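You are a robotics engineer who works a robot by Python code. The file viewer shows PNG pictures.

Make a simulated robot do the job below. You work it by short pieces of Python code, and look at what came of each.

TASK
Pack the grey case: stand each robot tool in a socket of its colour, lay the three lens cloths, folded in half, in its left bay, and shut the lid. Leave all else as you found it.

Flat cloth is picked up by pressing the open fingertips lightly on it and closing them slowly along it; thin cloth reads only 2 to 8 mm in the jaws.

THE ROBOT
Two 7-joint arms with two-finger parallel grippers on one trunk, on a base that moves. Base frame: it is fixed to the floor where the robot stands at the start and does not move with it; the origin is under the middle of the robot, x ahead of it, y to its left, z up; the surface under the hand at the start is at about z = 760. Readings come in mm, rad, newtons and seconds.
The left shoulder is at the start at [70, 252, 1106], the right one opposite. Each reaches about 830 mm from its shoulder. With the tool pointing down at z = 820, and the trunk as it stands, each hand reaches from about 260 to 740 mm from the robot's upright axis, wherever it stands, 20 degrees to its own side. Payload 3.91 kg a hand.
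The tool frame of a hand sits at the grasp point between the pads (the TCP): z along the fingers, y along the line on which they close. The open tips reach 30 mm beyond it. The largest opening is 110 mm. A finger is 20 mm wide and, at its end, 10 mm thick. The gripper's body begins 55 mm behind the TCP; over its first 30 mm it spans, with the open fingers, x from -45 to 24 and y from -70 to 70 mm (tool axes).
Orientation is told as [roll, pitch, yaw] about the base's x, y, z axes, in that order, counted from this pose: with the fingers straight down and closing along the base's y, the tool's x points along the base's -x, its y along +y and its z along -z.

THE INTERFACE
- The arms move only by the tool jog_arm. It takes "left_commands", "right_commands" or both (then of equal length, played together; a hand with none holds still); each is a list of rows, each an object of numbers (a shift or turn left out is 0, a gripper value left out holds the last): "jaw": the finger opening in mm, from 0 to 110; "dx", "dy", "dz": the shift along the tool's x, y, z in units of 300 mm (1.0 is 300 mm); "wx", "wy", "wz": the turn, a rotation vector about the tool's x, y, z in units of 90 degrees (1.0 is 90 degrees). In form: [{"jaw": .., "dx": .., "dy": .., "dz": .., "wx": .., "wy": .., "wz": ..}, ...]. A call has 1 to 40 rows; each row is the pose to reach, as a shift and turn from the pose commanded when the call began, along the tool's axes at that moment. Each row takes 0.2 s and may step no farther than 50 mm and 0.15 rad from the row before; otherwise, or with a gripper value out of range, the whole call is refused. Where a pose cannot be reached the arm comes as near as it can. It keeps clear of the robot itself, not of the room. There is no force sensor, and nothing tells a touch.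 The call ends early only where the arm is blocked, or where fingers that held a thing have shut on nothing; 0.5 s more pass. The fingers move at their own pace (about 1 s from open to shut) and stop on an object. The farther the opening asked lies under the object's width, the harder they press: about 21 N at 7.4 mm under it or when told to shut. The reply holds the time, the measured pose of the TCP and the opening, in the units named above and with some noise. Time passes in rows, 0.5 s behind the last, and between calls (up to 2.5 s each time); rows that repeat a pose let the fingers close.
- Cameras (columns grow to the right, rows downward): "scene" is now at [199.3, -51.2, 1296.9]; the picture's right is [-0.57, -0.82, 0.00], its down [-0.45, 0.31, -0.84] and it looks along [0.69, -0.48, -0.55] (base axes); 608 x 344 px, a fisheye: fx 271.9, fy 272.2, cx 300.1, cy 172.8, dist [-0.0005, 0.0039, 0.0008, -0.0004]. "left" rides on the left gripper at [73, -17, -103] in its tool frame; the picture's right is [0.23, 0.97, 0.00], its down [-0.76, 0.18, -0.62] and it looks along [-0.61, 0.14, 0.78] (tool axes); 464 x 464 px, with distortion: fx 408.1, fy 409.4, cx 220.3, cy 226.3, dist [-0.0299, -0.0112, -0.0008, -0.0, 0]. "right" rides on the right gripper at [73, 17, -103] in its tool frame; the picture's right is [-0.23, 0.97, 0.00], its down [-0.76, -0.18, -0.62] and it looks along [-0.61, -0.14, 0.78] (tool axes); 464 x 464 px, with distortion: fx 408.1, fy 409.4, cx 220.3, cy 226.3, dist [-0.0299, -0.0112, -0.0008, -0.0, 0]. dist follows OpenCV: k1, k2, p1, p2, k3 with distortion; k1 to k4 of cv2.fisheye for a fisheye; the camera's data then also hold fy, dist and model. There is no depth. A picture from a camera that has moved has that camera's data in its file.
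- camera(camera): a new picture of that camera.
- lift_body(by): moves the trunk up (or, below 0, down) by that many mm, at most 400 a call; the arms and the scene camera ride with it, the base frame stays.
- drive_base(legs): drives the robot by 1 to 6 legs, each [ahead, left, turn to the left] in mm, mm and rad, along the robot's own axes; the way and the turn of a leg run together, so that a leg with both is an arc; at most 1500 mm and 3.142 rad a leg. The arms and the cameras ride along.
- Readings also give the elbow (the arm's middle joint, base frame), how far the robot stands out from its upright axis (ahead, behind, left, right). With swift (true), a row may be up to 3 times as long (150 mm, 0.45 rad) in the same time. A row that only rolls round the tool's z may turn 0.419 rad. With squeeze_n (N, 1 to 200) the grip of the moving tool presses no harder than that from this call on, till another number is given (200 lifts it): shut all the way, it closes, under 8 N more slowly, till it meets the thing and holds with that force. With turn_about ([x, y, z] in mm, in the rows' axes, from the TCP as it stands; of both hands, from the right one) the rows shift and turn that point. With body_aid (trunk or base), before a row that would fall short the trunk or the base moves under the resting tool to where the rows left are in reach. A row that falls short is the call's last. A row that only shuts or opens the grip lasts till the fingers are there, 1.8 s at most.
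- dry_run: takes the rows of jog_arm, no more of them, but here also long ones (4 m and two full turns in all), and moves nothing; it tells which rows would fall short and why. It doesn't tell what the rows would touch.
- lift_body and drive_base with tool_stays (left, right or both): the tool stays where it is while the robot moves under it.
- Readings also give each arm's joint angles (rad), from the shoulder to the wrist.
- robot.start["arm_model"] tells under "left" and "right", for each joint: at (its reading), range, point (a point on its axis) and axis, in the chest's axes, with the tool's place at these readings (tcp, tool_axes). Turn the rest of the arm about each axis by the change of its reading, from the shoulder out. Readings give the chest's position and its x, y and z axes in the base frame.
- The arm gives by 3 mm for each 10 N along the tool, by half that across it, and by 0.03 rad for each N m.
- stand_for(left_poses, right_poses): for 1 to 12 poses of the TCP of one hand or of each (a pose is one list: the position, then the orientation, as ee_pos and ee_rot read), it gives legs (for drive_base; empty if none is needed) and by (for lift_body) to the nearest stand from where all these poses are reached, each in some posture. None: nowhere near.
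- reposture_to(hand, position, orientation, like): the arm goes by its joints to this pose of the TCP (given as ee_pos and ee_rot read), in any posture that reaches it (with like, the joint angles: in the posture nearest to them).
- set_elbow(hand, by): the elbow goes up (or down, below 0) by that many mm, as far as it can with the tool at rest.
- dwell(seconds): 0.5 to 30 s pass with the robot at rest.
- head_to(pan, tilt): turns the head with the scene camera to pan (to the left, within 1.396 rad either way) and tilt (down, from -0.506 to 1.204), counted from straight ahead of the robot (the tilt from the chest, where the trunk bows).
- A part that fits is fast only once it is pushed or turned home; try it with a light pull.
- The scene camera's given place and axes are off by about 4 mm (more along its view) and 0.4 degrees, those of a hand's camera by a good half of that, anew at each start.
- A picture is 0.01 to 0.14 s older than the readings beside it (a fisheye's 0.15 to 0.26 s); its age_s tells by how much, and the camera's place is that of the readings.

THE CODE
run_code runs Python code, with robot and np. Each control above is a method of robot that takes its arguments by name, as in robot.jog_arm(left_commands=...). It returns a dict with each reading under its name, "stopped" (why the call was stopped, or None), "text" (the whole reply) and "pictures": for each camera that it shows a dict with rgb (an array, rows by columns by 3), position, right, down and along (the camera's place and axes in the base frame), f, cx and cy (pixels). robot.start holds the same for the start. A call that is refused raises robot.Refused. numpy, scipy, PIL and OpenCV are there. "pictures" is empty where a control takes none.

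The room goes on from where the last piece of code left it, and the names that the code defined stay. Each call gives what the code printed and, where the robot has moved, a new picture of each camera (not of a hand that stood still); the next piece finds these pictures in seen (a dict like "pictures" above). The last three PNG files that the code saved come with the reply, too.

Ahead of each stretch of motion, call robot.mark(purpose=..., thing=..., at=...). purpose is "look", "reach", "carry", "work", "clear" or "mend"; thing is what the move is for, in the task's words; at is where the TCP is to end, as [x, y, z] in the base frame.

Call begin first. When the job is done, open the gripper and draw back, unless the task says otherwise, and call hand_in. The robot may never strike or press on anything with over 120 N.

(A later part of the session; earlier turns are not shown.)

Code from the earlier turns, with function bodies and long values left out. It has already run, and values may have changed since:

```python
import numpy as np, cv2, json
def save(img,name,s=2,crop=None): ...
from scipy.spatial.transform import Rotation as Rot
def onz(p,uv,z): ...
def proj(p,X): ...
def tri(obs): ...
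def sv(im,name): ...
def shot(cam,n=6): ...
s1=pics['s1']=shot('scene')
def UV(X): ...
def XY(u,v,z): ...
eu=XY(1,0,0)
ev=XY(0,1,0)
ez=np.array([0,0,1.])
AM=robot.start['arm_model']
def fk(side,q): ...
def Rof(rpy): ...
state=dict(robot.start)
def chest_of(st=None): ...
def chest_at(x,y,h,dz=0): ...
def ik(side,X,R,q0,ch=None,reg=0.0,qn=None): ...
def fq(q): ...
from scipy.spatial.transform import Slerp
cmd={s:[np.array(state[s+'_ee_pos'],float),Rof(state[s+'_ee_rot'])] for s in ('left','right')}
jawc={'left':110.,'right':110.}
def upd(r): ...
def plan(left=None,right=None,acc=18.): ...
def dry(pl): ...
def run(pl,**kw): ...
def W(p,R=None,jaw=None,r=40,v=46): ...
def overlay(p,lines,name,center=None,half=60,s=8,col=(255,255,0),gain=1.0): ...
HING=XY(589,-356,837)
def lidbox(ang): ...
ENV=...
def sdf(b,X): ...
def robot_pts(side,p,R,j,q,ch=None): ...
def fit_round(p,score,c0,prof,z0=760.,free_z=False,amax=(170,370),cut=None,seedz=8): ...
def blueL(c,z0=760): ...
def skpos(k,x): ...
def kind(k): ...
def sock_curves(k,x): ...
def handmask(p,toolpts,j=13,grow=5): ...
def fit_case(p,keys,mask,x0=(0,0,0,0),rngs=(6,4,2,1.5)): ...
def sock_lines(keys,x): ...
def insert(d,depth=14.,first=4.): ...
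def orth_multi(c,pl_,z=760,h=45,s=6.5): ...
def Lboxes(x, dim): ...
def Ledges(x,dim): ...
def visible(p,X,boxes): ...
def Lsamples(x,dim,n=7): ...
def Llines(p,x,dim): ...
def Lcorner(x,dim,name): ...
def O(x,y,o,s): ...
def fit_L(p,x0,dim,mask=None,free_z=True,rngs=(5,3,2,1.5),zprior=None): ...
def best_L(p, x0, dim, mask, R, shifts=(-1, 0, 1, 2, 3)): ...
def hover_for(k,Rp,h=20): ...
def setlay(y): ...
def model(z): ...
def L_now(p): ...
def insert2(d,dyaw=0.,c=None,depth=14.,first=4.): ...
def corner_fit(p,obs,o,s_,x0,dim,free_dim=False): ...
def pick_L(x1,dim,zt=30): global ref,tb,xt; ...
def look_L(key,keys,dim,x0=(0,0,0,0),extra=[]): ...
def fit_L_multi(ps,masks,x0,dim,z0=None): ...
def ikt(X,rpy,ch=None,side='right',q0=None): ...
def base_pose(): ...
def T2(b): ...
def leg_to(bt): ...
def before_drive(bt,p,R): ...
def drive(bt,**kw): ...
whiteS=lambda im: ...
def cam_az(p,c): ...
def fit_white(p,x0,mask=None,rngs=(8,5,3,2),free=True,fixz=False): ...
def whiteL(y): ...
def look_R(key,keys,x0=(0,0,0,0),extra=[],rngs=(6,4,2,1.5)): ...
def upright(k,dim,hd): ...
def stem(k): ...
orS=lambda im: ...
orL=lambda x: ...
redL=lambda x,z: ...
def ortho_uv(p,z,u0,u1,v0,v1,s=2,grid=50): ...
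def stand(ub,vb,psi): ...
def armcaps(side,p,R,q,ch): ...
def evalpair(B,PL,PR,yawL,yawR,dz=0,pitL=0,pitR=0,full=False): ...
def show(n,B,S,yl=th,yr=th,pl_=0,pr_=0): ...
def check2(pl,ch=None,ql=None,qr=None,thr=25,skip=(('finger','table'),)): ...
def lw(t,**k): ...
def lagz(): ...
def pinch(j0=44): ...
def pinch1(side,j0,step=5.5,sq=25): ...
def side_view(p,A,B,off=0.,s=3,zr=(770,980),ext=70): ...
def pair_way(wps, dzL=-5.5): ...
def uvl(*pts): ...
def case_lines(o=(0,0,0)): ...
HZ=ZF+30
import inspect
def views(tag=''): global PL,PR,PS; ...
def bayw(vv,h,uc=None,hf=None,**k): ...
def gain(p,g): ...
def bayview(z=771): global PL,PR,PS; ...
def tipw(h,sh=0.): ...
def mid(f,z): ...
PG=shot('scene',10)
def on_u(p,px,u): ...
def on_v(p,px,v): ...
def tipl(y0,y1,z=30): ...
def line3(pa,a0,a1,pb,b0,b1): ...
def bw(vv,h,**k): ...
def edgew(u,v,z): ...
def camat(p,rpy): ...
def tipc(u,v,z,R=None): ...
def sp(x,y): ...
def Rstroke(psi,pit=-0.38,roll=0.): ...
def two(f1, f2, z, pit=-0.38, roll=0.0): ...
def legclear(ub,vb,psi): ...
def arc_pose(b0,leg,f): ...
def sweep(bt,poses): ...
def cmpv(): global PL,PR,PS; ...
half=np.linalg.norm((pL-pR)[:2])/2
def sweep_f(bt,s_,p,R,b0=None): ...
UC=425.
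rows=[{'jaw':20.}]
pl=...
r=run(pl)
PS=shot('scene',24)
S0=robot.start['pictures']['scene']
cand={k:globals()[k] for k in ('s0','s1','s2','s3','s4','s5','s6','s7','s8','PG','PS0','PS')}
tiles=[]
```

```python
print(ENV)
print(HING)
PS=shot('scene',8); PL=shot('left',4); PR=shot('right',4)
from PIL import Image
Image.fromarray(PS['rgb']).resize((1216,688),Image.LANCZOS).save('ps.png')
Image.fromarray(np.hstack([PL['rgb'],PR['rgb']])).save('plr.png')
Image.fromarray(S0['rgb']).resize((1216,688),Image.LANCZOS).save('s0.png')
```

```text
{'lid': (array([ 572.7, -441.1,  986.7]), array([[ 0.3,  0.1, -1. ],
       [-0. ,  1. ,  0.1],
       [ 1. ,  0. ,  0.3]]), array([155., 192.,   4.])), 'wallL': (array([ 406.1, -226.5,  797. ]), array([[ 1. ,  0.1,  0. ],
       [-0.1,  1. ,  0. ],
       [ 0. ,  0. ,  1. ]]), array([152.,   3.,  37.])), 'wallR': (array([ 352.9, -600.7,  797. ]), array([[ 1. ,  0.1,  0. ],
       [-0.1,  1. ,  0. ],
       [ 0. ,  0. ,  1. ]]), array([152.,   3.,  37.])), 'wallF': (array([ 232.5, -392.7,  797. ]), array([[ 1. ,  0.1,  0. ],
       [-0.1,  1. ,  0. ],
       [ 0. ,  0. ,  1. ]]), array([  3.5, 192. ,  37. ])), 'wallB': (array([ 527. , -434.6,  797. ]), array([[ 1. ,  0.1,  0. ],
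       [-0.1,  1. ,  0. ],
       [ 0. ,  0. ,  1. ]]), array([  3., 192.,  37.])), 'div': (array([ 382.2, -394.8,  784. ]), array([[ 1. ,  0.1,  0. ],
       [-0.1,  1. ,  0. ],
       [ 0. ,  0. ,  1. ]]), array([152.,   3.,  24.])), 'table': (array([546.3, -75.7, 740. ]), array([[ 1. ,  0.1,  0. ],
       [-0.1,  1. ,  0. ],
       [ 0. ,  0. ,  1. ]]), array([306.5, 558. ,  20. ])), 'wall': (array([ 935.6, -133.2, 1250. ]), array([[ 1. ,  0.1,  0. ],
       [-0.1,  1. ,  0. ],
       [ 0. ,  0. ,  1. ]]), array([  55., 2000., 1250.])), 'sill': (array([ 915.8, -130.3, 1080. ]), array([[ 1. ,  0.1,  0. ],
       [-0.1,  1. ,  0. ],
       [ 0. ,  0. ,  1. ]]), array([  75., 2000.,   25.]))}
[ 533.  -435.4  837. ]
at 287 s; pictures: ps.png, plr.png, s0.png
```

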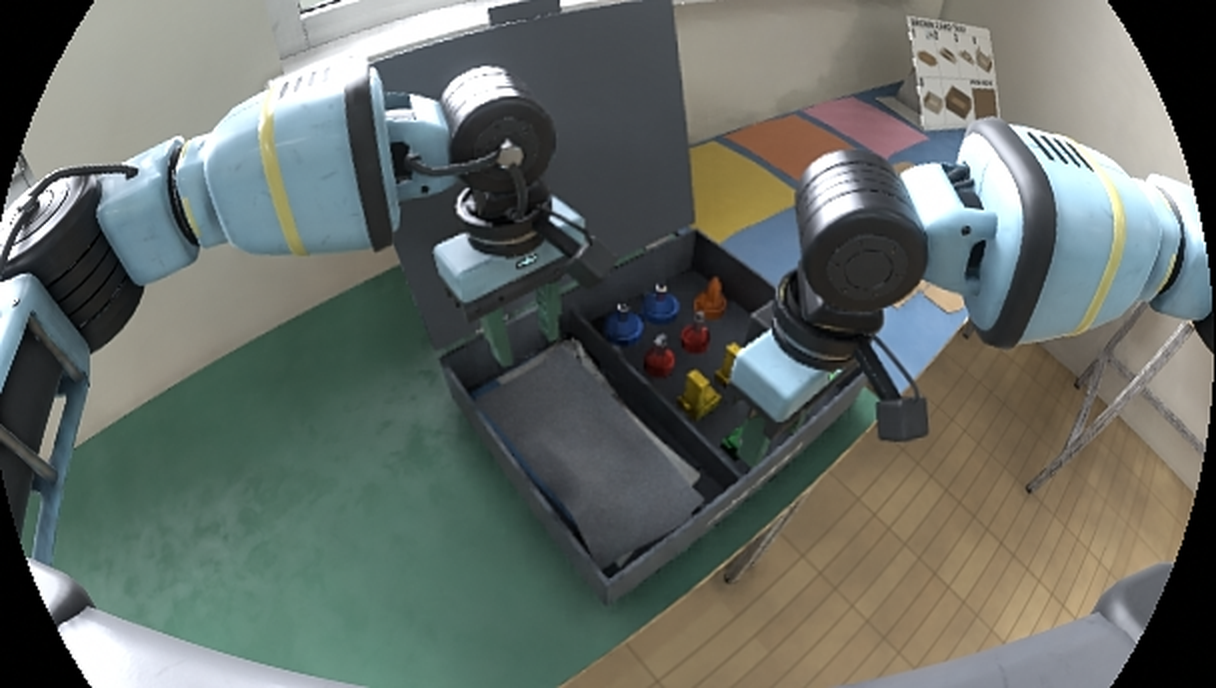

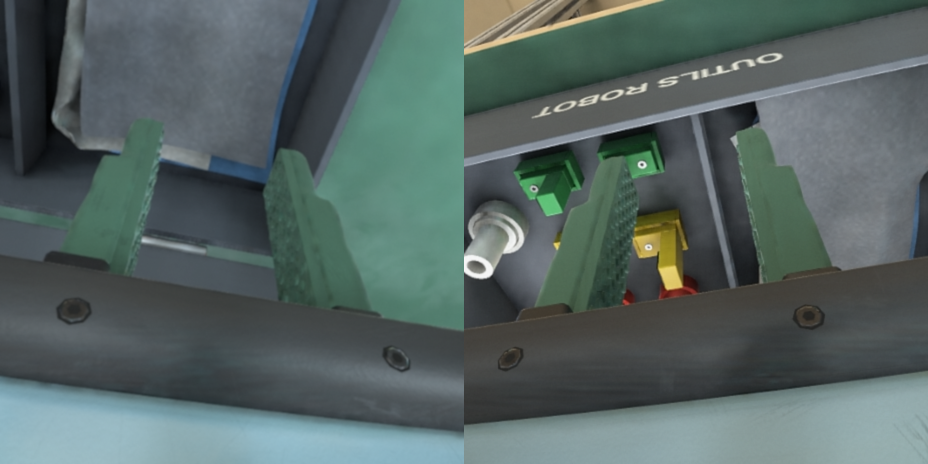

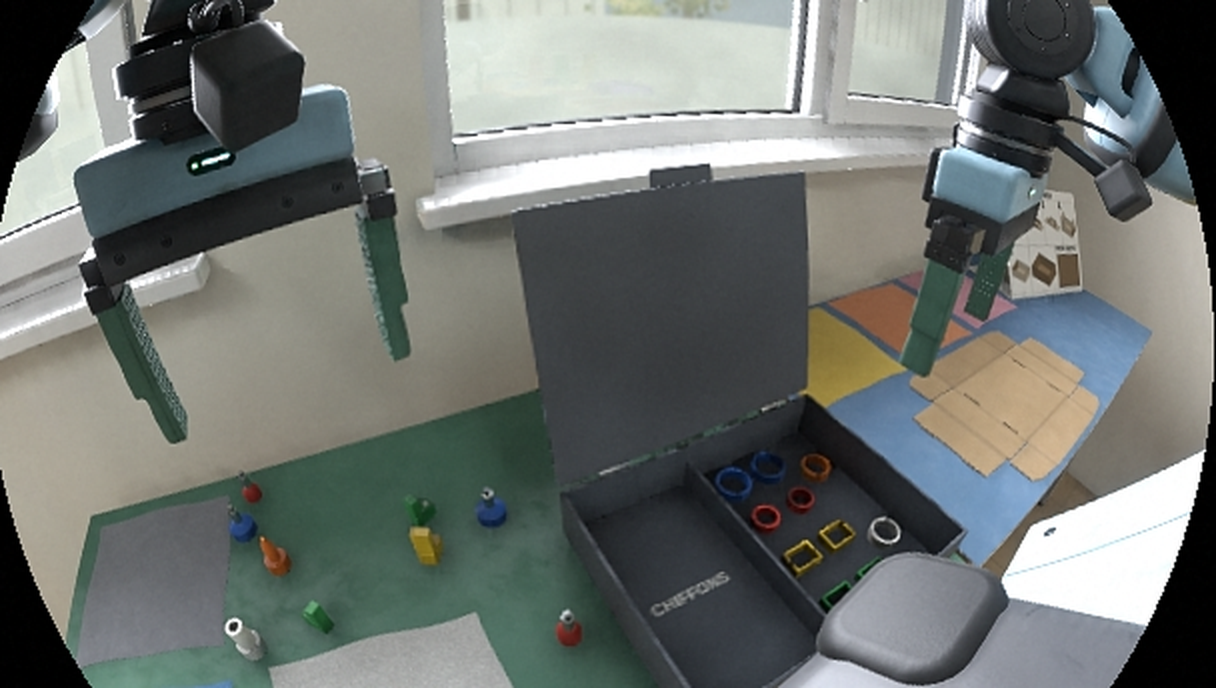

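```python
for nm,p in (('S0',S0),('s1',s1),('PS',PS)): print(nm,np.round(UV(p['position']),1),np.round(p['along'],2))
def crop(p,x0,y0,x1,y1,s=8,g=1.5):
    im=np.clip(p['rgb'][y0:y1,x0:x1].astype(float)*g,0,255).astype(np.uint8)
    return cv2.resize(im,None,fx=s,fy=s,interpolation=cv2.INTER_CUBIC)
sv(crop(S0,300,70,410,115,10),'a.png'); sv(crop(s1,490,40,600,100,10),'b.png'); sv(crop(PS,230,0,345,30,10),'c.png')
pts={'TL':[(S0,(256,105.5)),(s1,(443,42)),(PS,(184.5,31.5))],'TR':[(S0,(402,86)),(s1,(580,88)),(PS,(336,0))],
'tabTL':[(S0,(325,85)),(s1,(512,50.5)),(PS,(244,4))],'tabTR':[(S0,(354.5,82)),(s1,(540.5,61))],
'tabBL':[(s1,(510.5,59.5)),(PS,(245,12.5))],'tabBR':[(s1,(539,68.5)),(PS,(279.5,6))]}
for k,o in pts.items():
    X,e=tri(o); print(k,np.round(UV(X),1),[x.tolist() for x in e])
```

```text
S0 [ 204.5  -22.6 1296.9] [ 0.7 -0.5 -0.6]
s1 [ 202.2   28.9 1274. ] [ 0.7  0.  -0.8]
PS [ 188.9  -86.8 1269.6] [ 0.5 -0.5 -0.8]
TL [ 829.5 -221.8 1079. ] [[3.3, -2.1], [-0.9, -0.7], [-2.1, 2.9]]
TR [ 695.7 -574.  1121.1] [[-0.2, 1.0], [-0.0, -0.3], [0.3, -0.8]]
tabTL [ 694.5 -326.4 1144.6] [[-0.8, 0.4], [0.6, -0.6], [0.5, 0.4]]
tabTR [ 700.9 -414.1 1142.5] [[0.2, 0.3], [-0.1, -0.4]]
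tabBL [ 678.6 -318.4 1129.7] [[0.3, -0.8], [0.1, 0.9]]
tabBR [ 670.9 -392.8 1132.4] [[-0.0, 0.2], [-0.0, -0.2]]
at 287 s; pictures: a.png, b.png, c.png
```

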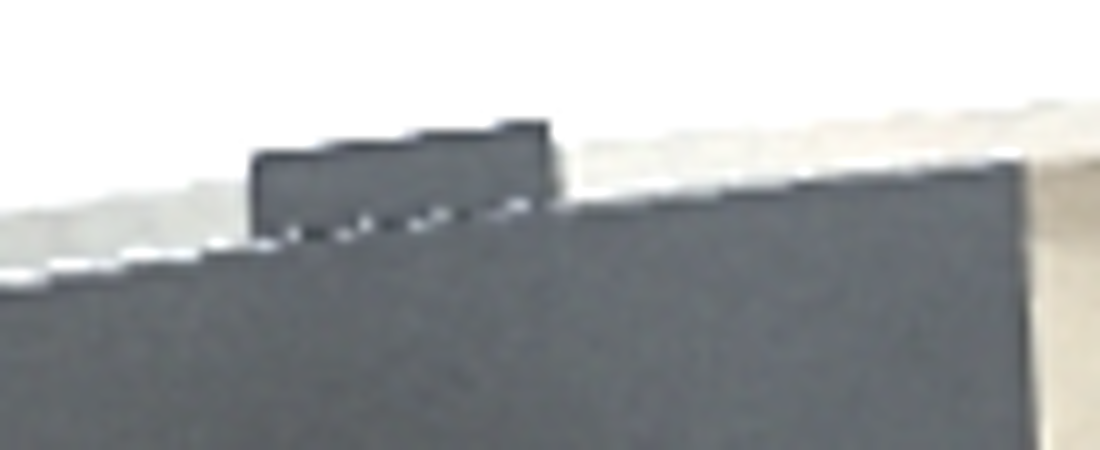

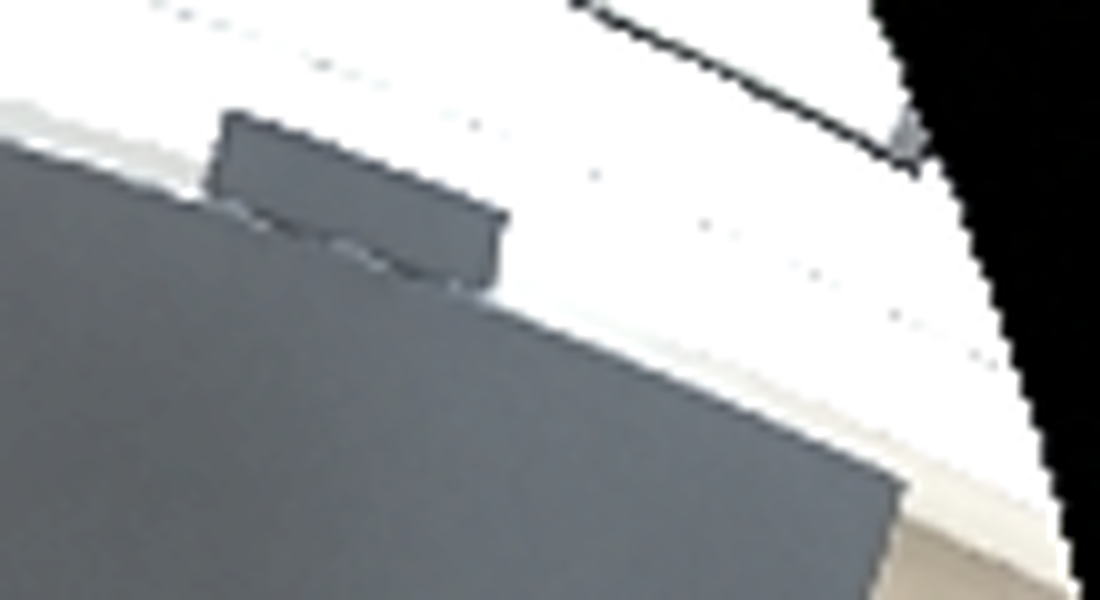

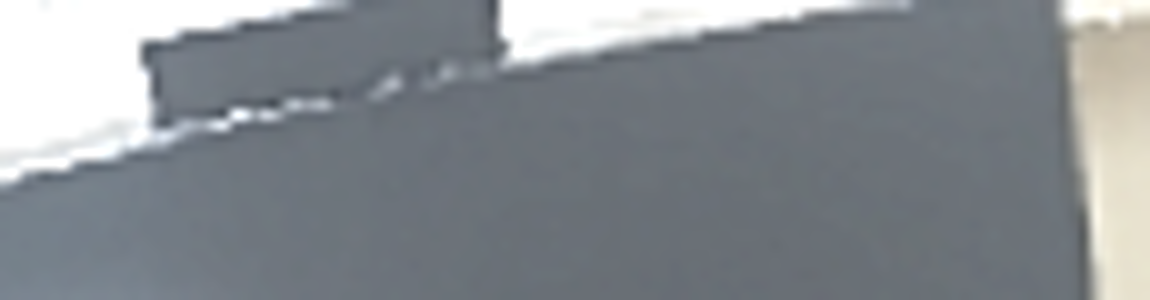

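```python
for k,vv in (('TL',-160),('TR',-544),('tabTL',-317),('tabTR',-387),('tabBL',-317),('tabBR',-387)):
    for p,uv in pts[k]:
        X=on_v(p,uv,vv); print(k,np.round(X,1))
sv(crop(S0,240,70,500,344,4,1.5),'a.png'); sv(crop(s1,380,20,608,280,4,1.5),'b.png'); sv(crop(PS,160,0,460,320,3,1.6),'c.png')
```

```text
TL [ 656.3 -160.  1136.5]
TL [ 669.7 -160.  1127.7]
TL [ 520.3 -160.  1173.7]
TR [ 668.7 -544.  1133.3]
TR [ 670.7 -544.  1128.2]
TR [ 665.3 -544.  1128.1]
tabTL [ 676.3 -317.  1150.9]
tabTL [ 682.9 -317.  1146. ]
tabTL [ 676.6 -317.  1149.9]
tabTR [ 667.3 -387.  1153.6]
tabTR [ 669.7 -387.  1149.9]
tabBL [ 676.5 -317.  1128.5]
tabBL [ 675.6 -317.  1132.3]
tabBR [ 664.5 -387.  1134.7]
tabBR [ 661.7 -387.  1134.7]
at 287 s; pictures: a.png, b.png, c.png
```

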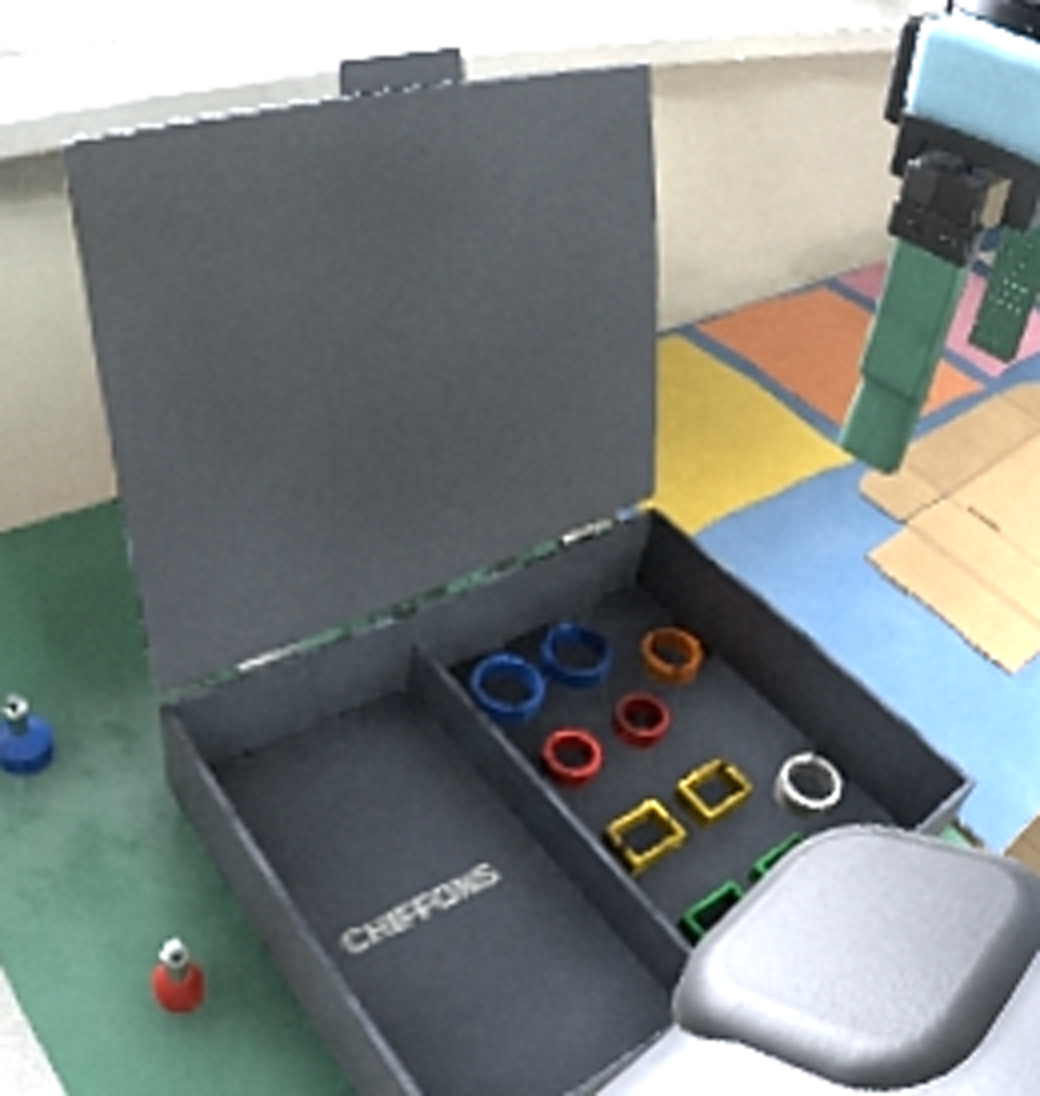

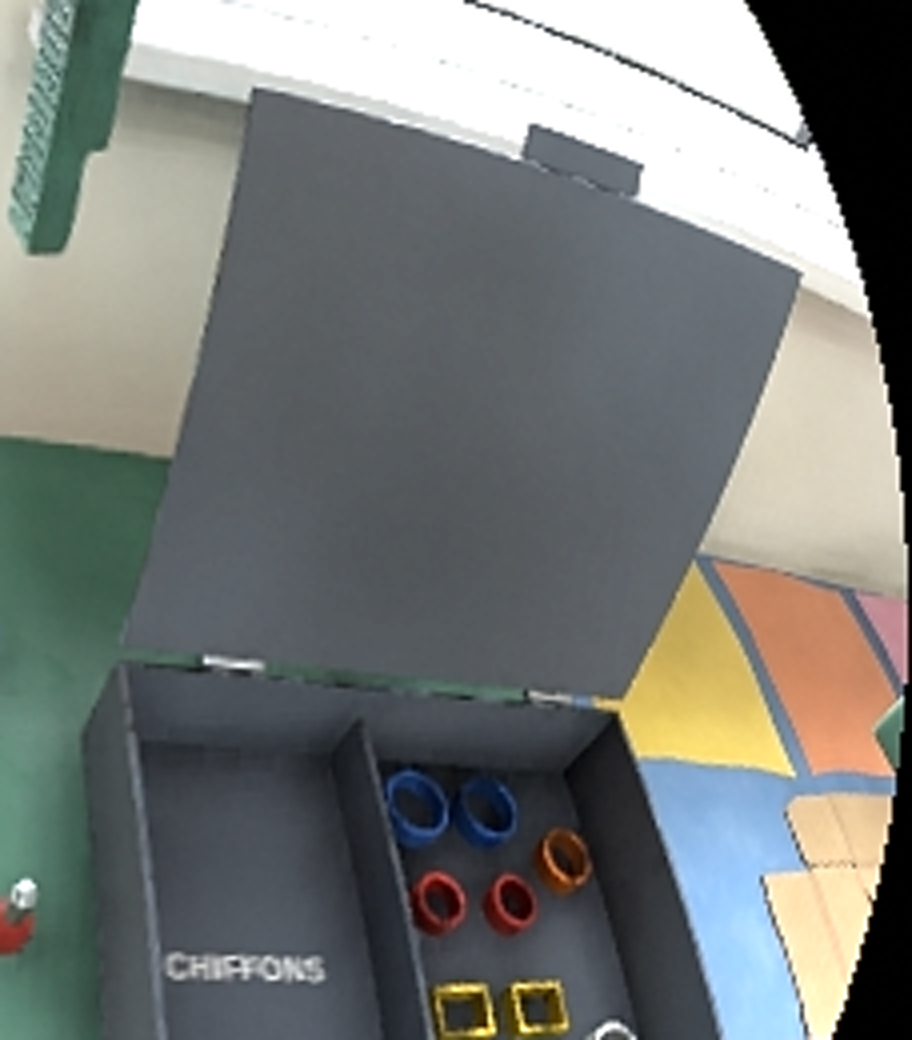

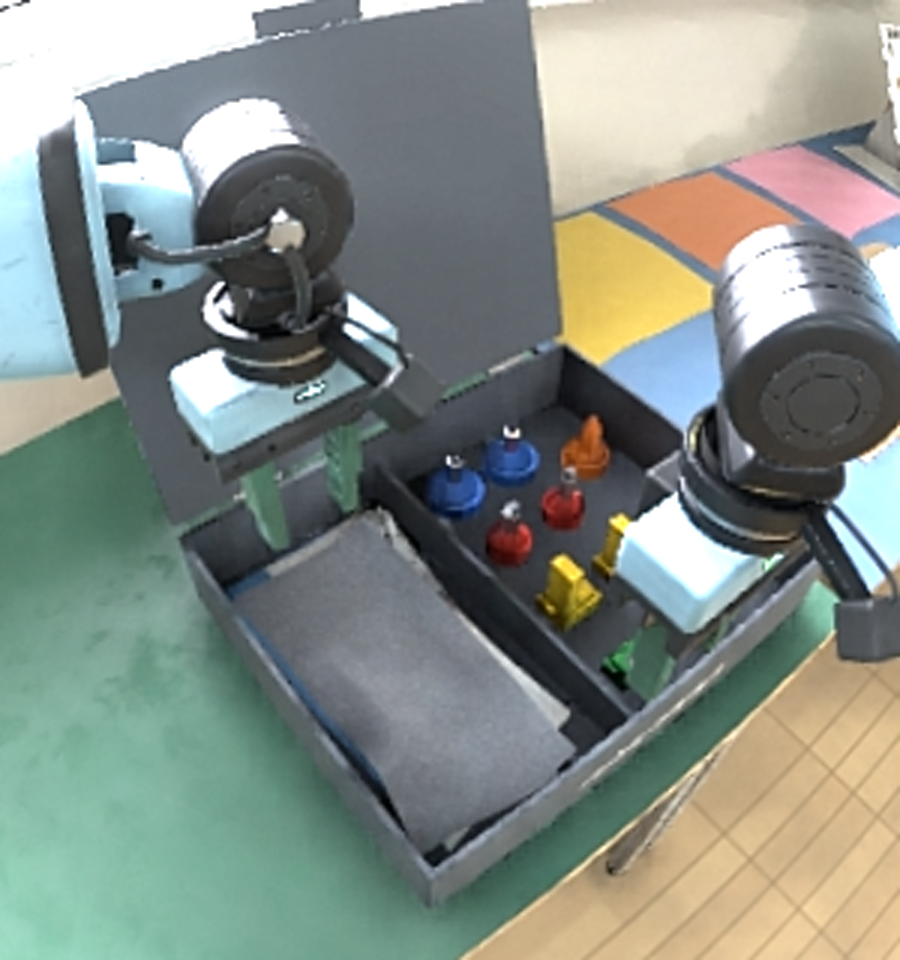

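```python
for s_ in ('left',):
    x,Rq,pp,axs=fk(s_,np.array(state['left_joint angles'])); C,cp=chest_of(); print(np.round([UV(C@a+cp) for a in pp])); print(UV(C@x+cp))
print(state['stands out'], UV(np.r_[base_pose()[:2],0]))
HU,HZ,LL=584.,837.,304.
def lidframe(ang):
    d=-eu*np.cos(ang)+ez*np.sin(ang); n=eu*np.sin(ang)+ez*np.cos(ang)  # n: outer face normal
    return d,n
def tabpose(ang,al,camout=True,rc=6.,vc=-362.,tipz=30.):
    d,n=lidframe(ang); z=-np.sin(al)*d-np.cos(al)*ev; xo=np.cos(al)*d-np.sin(al)*ev
    corner=XY(HU,vc,HZ)+d*(LL+rc)
    p=corner+10*xo-tipz*z
    x=xo if camout else -xo
    return p,np.stack([x,np.cross(z,x),z],1)
q0=np.array(state['left_joint angles'])
rng=np.random.default_rng(0); rg=np.array(AM['left']['range'])
for camout in (True,False):
  for al in (25,30,40,50,60):
    res=[]
    for tr in range(8):
        q=q0 if tr==0 else rng.uniform(rg[:,0]*.7,rg[:,1]*.7)
        mm=9;em=0;qs=[]
        for a in np.linspace(105,0,15):
            p,R=tabpose(np.radians(a),np.radians(al),camout); q,e,el,m=ik('left',p,R,q,reg=0.02); mm=min(mm,m); em=max(em,e); qs.append((q,e,UV(el)))
        res.append((round(em,1),-round(mm,2),tr,qs))
    res.sort(key=lambda r:(r[0]>2 and r[0],r[1])); r=res[0]
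    print(camout,al,r[:3],'\n   start',fq(r[3][0][0]),round(r[3][0][1]),r[3][0][2].round(),'\n   end',fq(r[3][-1][0]),round(r[3][-1][1]),r[3][-1][2].round())
```

```text
[[ 189.  140. 1103.]
 [ 231.  196. 1103.]
 [ 327.  168. 1112.]
 [ 541.   75. 1133.]
 [ 544.  -28. 1127.]
 [ 488. -228. 1109.]
 [ 488. -229. 1054.]]
[ 487.9 -229.3  918.7]
[580.0, 300.0, 410.0, 510.0] [25.4 39.2  0. ]
True 25 (np.float64(67.1), np.float64(-0.0), 7) 
   start [2.44, 0.4, -1.87, 0.92, -0.41, 0.74, -0.63] 0 [ 534.   97. 1203.] 
   end [1.76, -0.19, -2.2, 1.76, -0.42, -1.67, -2.69] 0 [419. -53. 983.]
True 30 (np.float64(0.0), np.float64(-0.07), 7) 
   start [1.96, -0.12, 0.19, 0.8, 0.67, -1.58, 2.63] 0 [ 478.  -29. 1088.] 
   end [0.75, -0.06, -1.28, 1.72, -1.16, -0.95, 2.81] 0 [268. 106. 783.]
True 40 (np.float64(0.1), np.float64(-0.0), 3) 
   start [2.2, -0.07, 0.11, 0.35, 0.67, -1.53, 2.55] 0 [ 480.  -17. 1170.] 
   end [0.81, -0.15, -1.37, 1.6, -1.21, -1.21, 2.89] 0 [264.  72. 794.]
True 50 (np.float64(149.7), np.float64(-0.0), 0) 
   start [2.37, 0.09, -1.43, 0.37, -1.02, 1.42, -0.5] 32 [ 489.    6. 1199.] 
   end [1.88, -0.4, -2.33, 1.5, -2.86, 2.01, 0.73] 150 [ 372.  -96. 1021.]
True 60 (np.float64(68.3), np.float64(-0.0), 5) 
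   start [2.23, -0.08, -0.14, 0.38, 0.68, -1.79, 2.64] 68 [ 473.  -22. 1179.] 
   end [0.84, -0.39, -1.38, 1.28, -1.32, -1.54, 3.0] 0 [219.  14. 822.]
False 25 (np.float64(0.0), np.float64(-0.38), 2) 
   start [1.96, 0.24, -0.63, 0.92, 1.48, -1.19, -0.31] 0 [ 532.   51. 1084.] 
   end [1.41, -0.01, -1.87, 1.77, -0.74, -1.43, 0.1] 0 [414.  18. 886.]
False 30 (np.float64(0.0), np.float64(-0.27), 3) 
   start [2.2, 0.33, -1.2, 0.8, 1.98, -1.05, -0.38] 0 [ 537.   68. 1148.] 
   end [1.52, -0.11, -1.99, 1.72, -0.62, -1.61, 0.2] 0 [408. -17. 915.]
False 40 (np.float64(0.0), np.float64(-0.14), 2) 
   start [2.2, -0.07, 0.06, 0.35, 0.71, -1.53, -0.59] 0 [ 481.  -16. 1170.] 
   end [1.48, -0.22, -1.97, 1.61, -0.57, -1.77, 0.19] 0 [376. -37. 911.]
False 50 (np.float64(33.9), np.float64(-0.01), 1) 
   start [2.24, -0.04, -0.29, 0.33, 0.94, -1.62, -0.51] 34 [ 479.  -14. 1182.] 
   end [1.48, -0.34, -1.99, 1.46, -0.47, -1.92, 0.24] 0 [344. -60. 920.]
False 60 (np.float64(61.6), np.float64(-0.0), 5) 
   start [2.35, 0.04, -1.13, 0.33, 1.7, -1.62, -0.45] 62 [ 478.   -7. 1200.] 
   end [1.22, -0.39, -1.75, 1.28, -0.8, -1.88, 0.05] 0 [290. -39. 872.]
at 287 s; pictures: none, as the robot has not moved
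```

```python
import time
def arc_eval(ch,al,camout,q,n=9,reg=0.03,rc=6.,vc=-362.,full=False):
    mm=9;em=0;cl=99;clc=99;out=[]
    for a in np.linspace(105,0,n):
        p,R=tabpose(np.radians(a),np.radians(al),camout,rc=rc,vc=vc); q,e,el,m=ik('left',p,R,q,ch,reg=reg); mm=min(mm,m); em=max(em,e)
        if e>3: return -e/100,0,0
        o=robot_pts('left',p,R,6,q,ch)
        for k in ('neck','wrist','fore','fore2','upper'):
            X,r_=o[k]; cl=min(cl,min((sdf(ENV[b],X).min()-r_) for b in ('table','wallL','wallF','sill','wall')))
        d,nn=lidframe(np.radians(a)); lb=(XY(HU,-356,HZ)+d*LL/2,np.stack([d,ev,nn],1),np.array([LL/2,192,3.]))
        clc=min(clc,min(sdf(lb,o[k][0]).min() for k in ('cam','body')))
        if full: print(round(a),fq(q),UV(el).round())
    return round(mm,2),round(cl),round(clc)
bp=base_pose(); print(bp)
qs_in=np.array([2.2,0.33,-1.2,0.8,1.98,-1.05,-0.38])
t0=time.time(); res=[]
for ub,vb,psi in [(25,39,-0.64),(25,39,-0.8),(25,39,-1.0),(25,39,-1.2),(60,39,-0.64),(60,39,-0.8),(60,39,-1.0),(60,100,-1.0),(60,100,-1.2),(25,100,-1.2),(60,150,-1.4),(25,0,-0.8),(0,39,-1.0)]:
    B=stand(ub,vb,psi)
    for dz in (0,80):
        ch=chest_at(*B,dz)
        print((ub,vb,psi,dz),[ (al,tuple(float(x) for x in np.round(arc_eval(ch,al,False,qs_in),2))) for al in (40,45)])
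print(time.time()-t0)
```

```text
[30.7 35.2 -0.8]
(25, 39, -0.64, 0) [(40, (0.11, 8.0, 7.0)), (45, (-0.15, 0.0, 0.0))]
(25, 39, -0.64, 80) [(40, (0.17, 31.0, 7.0)), (45, (0.1, 36.0, 20.0))]
(25, 39, -0.8, 0) [(40, (0.01, 10.0, 7.0)), (45, (-0.24, 0.0, 0.0))]
(25, 39, -0.8, 80) [(40, (0.09, 17.0, 7.0)), (45, (0.02, 26.0, 20.0))]
(25, 39, -1.0, 0) [(40, (-0.31, 0.0, 0.0)), (45, (-0.43, 0.0, 0.0))]
(25, 39, -1.0, 80) [(40, (-0.29, 0.0, 0.0)), (45, (-0.06, 0.0, 0.0))]
(25, 39, -1.2, 0) [(40, (-0.5, 0.0, 0.0)), (45, (-0.39, 0.0, 0.0))]
(25, 39, -1.2, 80) [(40, (-0.04, 0.0, 0.0)), (45, (-0.03, 0.0, 0.0))]
(60, 39, -0.64, 0) [(40, (0.04, 0.0, 7.0)), (45, (0.02, 2.0, 20.0))]
(60, 39, -0.64, 80) [(40, (0.1, 27.0, 7.0)), (45, (0.06, 34.0, 20.0))]
(60, 39, -0.8, 0) [(40, (-0.05, 0.0, 0.0)), (45, (-0.09, 0.0, 0.0))]
(60, 39, -0.8, 80) [(40, (0.04, 13.0, 7.0)), (45, (-0.07, 0.0, 0.0))]
(60, 39, -1.0, 0) [(40, (-0.03, 0.0, 0.0)), (45, (-0.71, 0.0, 0.0))]
(60, 39, -1.0, 80) [(40, (-0.09, 0.0, 0.0)), (45, (-0.12, 0.0, 0.0))]
(60, 100, -1.0, 0) [(40, (-0.12, 0.0, 0.0)), (45, (-0.18, 0.0, 0.0))]
(60, 100, -1.0, 80) [(40, (0.04, 21.0, 7.0)), (45, (0.01, 34.0, 20.0))]
(60, 100, -1.2, 0) [(40, (-0.09, 0.0, 0.0)), (45, (-0.15, 0.0, 0.0))]
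(60, 100, -1.2, 80) [(40, (-0.04, 0.0, 0.0)), (45, (-0.03, 0.0, 0.0))]
(25, 100, -1.2, 0) [(40, (-0.07, 0.0, 0.0)), (45, (-0.07, 0.0, 0.0))]
(25, 100, -1.2, 80) [(40, (-0.3, 0.0, 0.0)), (45, (-0.13, 0.0, 0.0))]
(60, 150, -1.4, 0) [(40, (-0.05, 0.0, 0.0)), (45, (-0.04, 0.0, 0.0))]
(60, 150, -1.4, 80) [(40, (-0.09, 0.0, 0.0)), (45, (-0.08, 0.0, 0.0))]
(25, 0, -0.8, 0) [(40, (-0.06, 0.0, 0.0)), (45, (-0.04, 0.0, 0.0))]
(25, 0, -0.8, 80) [(40, (0.0, 6.0, 7.0)), (45, (-0.14, 0.0, 0.0))]
(0, 39, -1.0, 0) [(40, (-0.15, 0.0, 0.0)), (45, (-0.22, 0.0, 0.0))]
(0, 39, -1.0, 80) [(40, (0.01, 5.0, 7.0)), (45, (-0.08, 0.0, 0.0))]
6.4890360832214355
at 287 s; pictures: none, as the robot has not moved
```

```python
def forkR(ang,al,be,ga):
    d,n=lidframe(ang); z0=-np.sin(al)*d-np.cos(al)*ev; x=np.cos(al)*d-np.sin(al)*ev
    z=np.cos(be)*z0-np.sin(be)*n
    R=np.stack([x,np.cross(z,x),z],1)
    return R@Rot.from_euler('z',ga).as_matrix()
def lidboxes(ang):
    d,nn=lidframe(ang); A=np.stack([d,ev,nn],1)
    return (XY(HU,-356,HZ)+d*LL/2,A,np.array([LL/2,192,2.])),(XY(HU,-356,HZ)+d*(LL+10),A,np.array([10,33,2.]))
ch=chest_of()
for al in (10,20,30):
  for be in (0,15,30,45):
    q=q0.copy(); mm=9;em=0;cl=99;cb=99
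    for a in np.linspace(105,0,15):
        f=1-a/105; A=np.radians(a); R=forkR(A,np.radians(25+(al-25)*f),np.radians(be*f),0); d,n=lidframe(A)
        p=XY(HU,-335,HZ)+d*(LL+18)-R[:,2]*12
        q,e,el,m=ik('left',p,R,q,ch,reg=0.02); mm=min(mm,m); em=max(em,e)
        if a==105: qst=q
        o=robot_pts('left',p,R,24,q,ch)
        for k in ('neck','wrist','fore','fore2','upper','body'):
            X,r_=o[k]; cl=min(cl,min((sdf(ENV[b],X).min()-r_) for b in ('table','wallL','wallF','sill','wall')))
            cb=min(cb,sdf(lidboxes(A)[0],X).min()-r_)
    print(al,be,'m',round(mm,2),'err',round(em),'env',round(cl),'lid',round(cb),fq(qst),fq(q),UV(el).round())
```

```text
10 0 m 0.0 err 214 env -3 lid -3 [2.2, 0.46, -1.33, 1.01, -1.03, 0.87, -0.36] [2.29, -0.4, -2.57, 1.95, -2.86, 1.74, 1.27] [ 384.  -99. 1139.]
10 15 m 0.0 err 158 env -3 lid -2 [2.2, 0.46, -1.33, 1.01, -1.03, 0.87, -0.36] [2.43, -0.4, -2.55, 2.02, -2.86, 1.42, 1.17] [ 377.  -95. 1180.]
10 30 m 0.0 err 34 env -3 lid -2 [2.2, 0.46, -1.33, 1.01, -1.03, 0.87, -0.36] [2.29, -0.19, -2.26, 2.01, -2.86, 1.13, 0.63] [ 436.  -65. 1148.]
10 45 m 0.25 err 0 env 0 lid -2 [2.2, 0.46, -1.33, 1.01, -1.03, 0.87, -0.36] [1.94, 0.02, -1.84, 1.95, -2.61, 1.19, -0.12] [ 482.  -18. 1044.]
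20 0 m 0.0 err 186 env 1 lid 2 [2.2, 0.46, -1.33, 1.01, -1.03, 0.87, -0.36] [2.22, -0.4, -2.57, 1.9, -2.86, 1.8, 1.14] [ 386. -100. 1117.]
20 15 m 0.0 err 78 env 2 lid 0 [2.2, 0.46, -1.33, 1.01, -1.03, 0.87, -0.36] [2.32, -0.4, -2.44, 1.96, -2.86, 1.51, 1.0] [ 380. -100. 1149.]
20 30 m 0.0 err 3 env 5 lid 2 [2.2, 0.46, -1.33, 1.01, -1.03, 0.87, -0.36] [2.13, -0.17, -2.13, 1.98, -2.86, 1.34, 0.49] [ 442.  -63. 1100.]
20 45 m 0.28 err 0 env 11 lid 4 [2.2, 0.46, -1.33, 1.01, -1.03, 0.87, -0.36] [2.0, -0.07, -1.89, 1.93, -2.58, 1.3, 0.11] [ 463.  -42. 1065.]
30 0 m 0.0 err 151 env 2 lid 6 [2.2, 0.46, -1.33, 1.01, -1.03, 0.87, -0.36] [2.12, -0.4, -2.51, 1.81, -2.86, 1.87, 1.0] [ 384. -101. 1090.]
30 15 m 0.0 err 24 env 16 lid 6 [2.2, 0.46, -1.33, 1.01, -1.03, 0.87, -0.36] [2.17, -0.4, -2.32, 1.89, -2.86, 1.65, 0.84] [ 381. -103. 1108.]
30 30 m 0.06 err 0 env 20 lid 6 [2.2, 0.46, -1.33, 1.01, -1.03, 0.87, -0.36] [2.04, -0.22, -2.06, 1.92, -2.8, 1.53, 0.48] [ 429.  -72. 1073.]
30 45 m 0.24 err 0 env 27 lid 6 [2.2, 0.46, -1.33, 1.01, -1.03, 0.87, -0.36] [2.06, -0.16, -1.93, 1.88, -2.51, 1.41, 0.3] [ 441.  -63. 1082.]
at 287 s; pictures: none, as the robot has not moved
```

```python
VE=-164.; TH=4.
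def edgepose(ang,be,al,dep,jaw,r=272.,ve=None,off=0.):
    # lower finger's pad touches the lid's inner-left edge, dep from its tip; al: turn about the closing axis (+: tip toward hinge)
    ve=VE if ve is None else ve
    d,n=lidframe(ang); z0=-np.cos(be)*ev-np.sin(be)*n; yup=np.cos(be)*n-np.sin(be)*ev
    z=np.cos(al)*z0-np.sin(al)*d; x=np.cos(al)*d+np.sin(al)*z0
    R=np.stack([x,np.cross(z,x),z],1)
    c=XY(HU,ve,HZ)+d*r-n*TH/2
    return c+z*(dep-30)+yup*(jaw/2+off),R
ch=chest_of()
for al0,al1,be1 in [(20,0,45),(20,-20,45),(20,-20,30),(10,-30,45),(0,0,45),(0,0,0),(0,-20,0),(20,-30,30),(0,0,30),(0,0,55)]:
    q=q0.copy(); mm=9;em=0;cl=99;cb=99;dq=0;qp=None
    for a in np.linspace(105,3,30):
        f=(105-a)/102; A=np.radians(a); be=np.radians(be1*f)
        p,R=edgepose(A,be,np.radians(al0+(al1-al0)*f),25-5*f,14+20*f)
        q,e,el,m=ik('left',p,R,q,ch,reg=0.0); mm=min(mm,m); em=max(em,e)
        if a==105: qst=q; el0=el
        else: dq=max(dq,np.abs(q-qp).max())
        qp=q
        o=robot_pts('left',p,R,24,q,ch)
        for k in ('neck','wrist','fore','fore2','upper','body','cam'):
            X,r_=o[k]; cl=min(cl,min((sdf(ENV[b],X).min()-r_) for b in ('table','wallL','wallF','sill','wall')))
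            cb=min(cb,sdf(lidboxes(A)[0],X).min()-r_)
    print((al0,al1,be1),'m',round(mm,2),'err',round(em),'env',round(cl),'lid',round(cb),'dq',round(dq,2),'\n   ',fq(qst),UV(el0).round(),fq(q),UV(el).round())
```

```text
(20, 0, 45) m 0.0 err 7 env 74 lid 49 dq 0.09 
    [2.03, 1.03, -1.32, 1.63, -0.93, 0.69, -0.41] [ 551.  294. 1099.] [1.88, 0.61, -1.8, 2.48, -2.65, 1.07, -0.37] [ 557.  161. 1036.]
(20, -20, 45) m 0.12 err 0 env 54 lid 43 dq 0.07 
    [2.03, 1.03, -1.32, 1.63, -0.93, 0.69, -0.41] [ 551.  294. 1099.] [1.8, 0.76, -1.69, 2.34, -2.14, 0.64, -0.92] [ 556.  214. 1025.]
(20, -20, 30) m 0.06 err 0 env 52 lid 44 dq 0.13 
    [2.03, 1.03, -1.32, 1.63, -0.93, 0.69, -0.41] [ 551.  294. 1099.] [1.73, 0.85, -1.77, 2.37, -2.64, 0.39, -0.69] [ 549.  246. 1012.]
(10, -30, 45) m 0.22 err 0 env 42 lid 31 dq 0.06 
    [1.91, 1.06, -1.25, 1.7, -0.82, 0.5, -0.55] [ 546.  307. 1079.] [1.63, 0.78, -1.5, 2.23, -1.7, 0.65, -1.4] [545. 228. 991.]
(0, 0, 45) m 0.01 err 0 env 74 lid 60 dq 0.15 
    [1.74, 1.07, -1.13, 1.74, -0.62, 0.34, -0.8] [ 540.  312. 1052.] [1.85, 0.61, -1.77, 2.48, -2.64, 1.08, -0.39] [ 556.  163. 1029.]
(0, 0, 0) m 0.0 err 48 env 29 lid 60 dq 0.21 
    [1.74, 1.07, -1.13, 1.74, -0.62, 0.34, -0.8] [ 540.  312. 1052.] [2.01, 0.41, -2.57, 2.37, -1.03, -1.39, -2.51] [ 549.  106. 1052.]
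(0, -20, 0) m 0.06 err 0 env 27 lid 46 dq 0.08 
    [1.74, 1.07, -1.13, 1.74, -0.62, 0.34, -0.8] [ 540.  312. 1052.] [1.73, 0.83, -2.1, 2.25, -1.56, -0.56, -2.21] [ 546.  245. 1002.]
(20, -30, 30) m 0.13 err 0 env 40 lid 32 dq 0.09 
    [2.03, 1.03, -1.32, 1.63, -0.93, 0.69, -0.41] [ 551.  294. 1099.] [1.97, 0.8, -2.02, 2.26, -2.18, 0.07, -1.05] [ 562.  225. 1061.]
(0, 0, 30) m 0.0 err 34 env 71 lid 60 dq 0.3 
    [1.74, 1.07, -1.13, 1.74, -0.62, 0.34, -0.8] [ 540.  312. 1052.] [2.45, 0.2, -2.57, 2.51, -0.32, -1.11, -2.39] [ 516.   48. 1196.]
(0, 0, 55) m 0.07 err 0 env 76 lid 60 dq 0.1 
    [1.74, 1.07, -1.13, 1.74, -0.62, 0.34, -0.8] [ 540.  312. 1052.] [1.95, 0.54, -1.76, 2.41, -2.36, 1.13, -0.45] [ 556.  134. 1057.]
at 287 s; pictures: none, as the robot has not moved
```

```python
A0=np.radians(105.2)
def prof(a):  # lid angle in degrees -> beta, alpha, dep, jaw
    f=np.clip((105-a)/(105-8),0,1); be=np.radians(45*f); al=np.radians(15-42*f); dep=30-9*f
    jaw=TH/np.cos(be)+(dep+10*abs(np.tan(al)))*np.cos(al)*np.tan(be)+11
    return be,al,dep,jaw
for a in (105,80,60,40,20,8): print(a,np.round(prof(a),2))
be,al,dep,jw=prof(105)
def centred(ang,be,al,dep,**k): return edgepose(ang,be,al,dep,TH,**k)
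pP,RP=centred(A0,be,al,-28)
pG,RG=centred(A0,be,al,dep)
print(UV(pP),UV(pG))
pc,Rc0=cmd['left']
Rm=Slerp([0,1],Rot.from_matrix([Rc0,RP]))(0.55).as_matrix()
pr,Rr=cmd['right']; pRest=XY(125,-440,945)
RRest=Rof((0,0,-0.55))
pl=plan(left=[W(XY(545,-135,1030),Rm,jaw=56,r=70),W(pP,RP,jaw=56)],right=[W((pr+pRest)/2+[0,0,5],Slerp([0,1],Rot.from_matrix([Rr,RRest]))(0.5).as_matrix()),W(pRest,RRest)])
ENV['lid']=lidboxes(A0)[0]
ql_,qr_=check2(pl,thr=60); dry(pl)
arc=[]
for a in np.linspace(105,8,22):
    be,al,dep,jw=prof(a); p,R=edgepose(np.radians(a),be,al,dep,jw); arc.append((p,R,jw))
full={'left':pl['left']+[(pG,RG,20)]+arc}; full['right']=pl['right']+[pl['right'][-1]]*(len(arc)+1)
ENVs=ENV.pop('lid'); check2(full,thr=50); ENV['lid']=ENVs; dry(full)
```

```text
105 [ 0.   0.3 30.  15. ]
80 [ 0.2  0.1 27.7 20.9]
60 [ 0.4 -0.1 25.8 25.4]
40 [ 0.5 -0.2 24.  30.5]
20 [ 0.7 -0.4 22.1 36.1]
8 [ 0.8 -0.5 21.  39.9]
[ 659.3 -108.  1114. ] [ 655.3 -164.  1099.5]
left end q [2.0, 1.18, -1.29, 1.73, -0.78, 0.64, -0.53] elbow [ 574.3  264.6 1098.1] margin 0.53 err 0.0 close: {('body', 'lid'): (5, 7), ('wrist', 'lid'): (33, 4), ('neck', 'lid'): (52, 6), ('fore2', 'lid'): (57, 5), ('finger', 'lid'): (7, 13)}
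right end q [2.55, 1.31, -1.96, 2.34, 1.7, -1.53, 0.78] elbow [-244.1 -494.5 1143.4] margin 0.17 err 0.0 close: {('finger', 'wallF'): (55, 0)}
arm gap (59, 0)
18 rows; dry: every row is in reach
left end q [1.73, 0.8, -1.55, 2.25, -1.64, 0.6, -1.34] elbow [ 578.8  147.1 1015.3] margin 0.22 err 0.0 close: {('finger', 'wallL'): (16, 40), ('finger', 'wallF'): (24, 40)}
right end q [2.55, 1.31, -1.96, 2.34, 1.7, -1.53, 0.78] elbow [-244.1 -494.5 1143.4] margin 0.17 err 0.0 close: {}
arm gap (59, 0)
41 rows; dry: every row is in reach
at 287 s; pictures: scene
```

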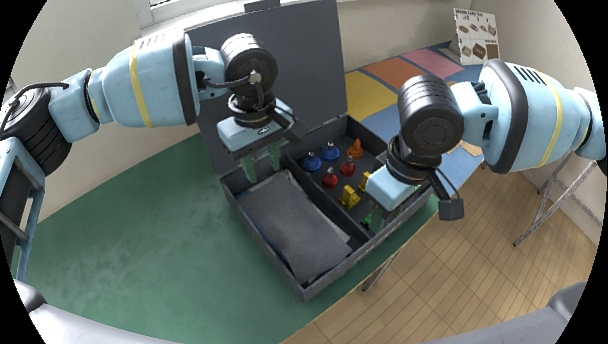

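```python
print('right elbow now',state['right_elbow'],'ladder foot',onz(PS,(515,245),0),onz(PS,(540,192),0))
be,al,dep,jw=prof(105)
pP,RP=centred(A0,be,al,-32)
Rm=Slerp([0,1],Rot.from_matrix([Rc0,RP]))(0.6).as_matrix()
pRest=XY(160,-430,935); RRest=Rof((0,0,-0.3))
pl=plan(left=[W(XY(535,-85,1020),Rm,jaw=56,r=80),W(pP,RP,jaw=56)],right=[W((pr+pRest)/2+[0,0,3],Slerp([0,1],Rot.from_matrix([Rr,RRest]))(0.5).as_matrix()),W(pRest,RRest)])
ql_,qr_=check2(pl,thr=60); dry(pl)
X,rr=armcaps('right',pRest,RRest,qr_,chest_of())
print('right vs lid sweep',min(min((sdf(b,X)-rr).min() for b in lidboxes(np.radians(a))) for a in range(0,106,3)))
```

```text
right elbow now [-37.1, -516.9, 1173.8] ladder foot [ -407.4 -1430.2     0. ] [ -504.9 -2097.5     0. ]
left end q [2.03, 1.19, -1.32, 1.73, -0.76, 0.64, -0.54] elbow [ 573.2  268.1 1101.2] margin 0.53 err 0.0 close: {('finger', 'wallL'): (59, 0), ('body', 'lid'): (22, 6), ('wrist', 'lid'): (43, 4), ('finger', 'lid'): (29, 14)}
right end q [2.5, 1.17, -1.96, 2.29, 1.69, -1.47, 0.6] elbow [-203.4 -509.5 1153.9] margin 0.22 err 0.0 close: {('finger', 'wallF'): (55, 0)}
arm gap (59, 0)
18 rows; dry: every row is in reach
right vs lid sweep 75.01658751550362
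at 287 s; pictures: scene
```

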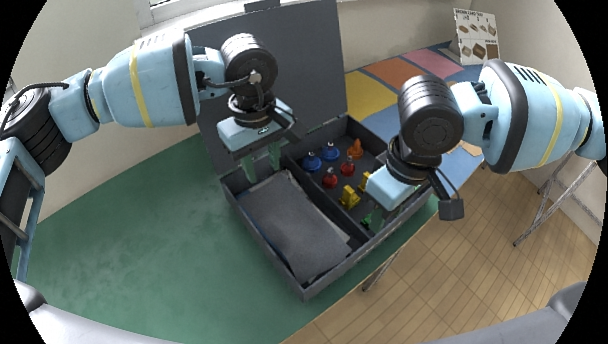

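```python
pl=plan(left=[W(XY(528,-78,1020),Rm,jaw=56,r=80),W(pP,RP,jaw=56)],right=[W((pr+pRest)/2+[0,0,3],Slerp([0,1],Rot.from_matrix([Rr,RRest]))(0.5).as_matrix()),W(pRest,RRest)])
check2(pl,thr=45)
robot.mark(purpose='reach',thing='lid of the grey case',at=pP.round().tolist())
r=run(pl)
PL=shot('left',5); PS=shot('scene',6)
def lidlines(ang,hu=None,hz=None,ve=None):
    hu=HU if hu is None else hu; hz=HZ if hz is None else hz; ve=VE if ve is None else ve
    d,n=lidframe(ang); H=lambda v:XY(hu,v,hz)
    Ls=[]
    for s in (-1,1):
        P_=[H(ve),H(ve)+d*LL,H(-548)+d*LL,H(-548),H(ve)]
        Ls.append(np.vstack([np.linspace(P_[i],P_[i+1],20) for i in range(4)])+n*s*TH/2)
    return Ls
overlay(PL,lidlines(A0),'a.png',s=2,gain=1.2); overlay(PS,lidlines(A0),'b.png',s=2,gain=1.3)
```

```text
left end q [2.03, 1.2, -1.32, 1.73, -0.75, 0.64, -0.54] elbow [ 573.1  268.2 1101.7] margin 0.53 err 0.0 close: {('body', 'lid'): (27, 6), ('finger', 'lid'): (31, 14)}
right end q [2.5, 1.17, -1.96, 2.29, 1.69, -1.47, 0.6] elbow [-203.4 -509.5 1153.9] margin 0.22 err 0.0 close: {}
arm gap (58, 0)
t 291.4 stopped: None
  left [638.7, -195.4, 1115.5] [0.799, 1.199, 2.196] open 56.1 q [2.05, 1.2, -1.34, 1.73, -0.75, 0.64, -0.54] elb [573.0, 269.0, 1104.0]
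  right [98.3, -448.0, 935.0] [0.0, 0.002, -0.3] open 40.0 q [2.5, 1.17, -1.96, 2.29, 1.69, -1.46, 0.6] elb [-203.1, -509.1, 1155.0]
  base [30.7, 35.3, -0.781] chest [66.6, -5.3, 1112.2] out [640.0, 300.0, 620.0, 620.0]
a.png origin 0 0 scale 2
b.png origin 0 0 scale 2
at 291 s; pictures: scene, right, left, a.png, b.png
```

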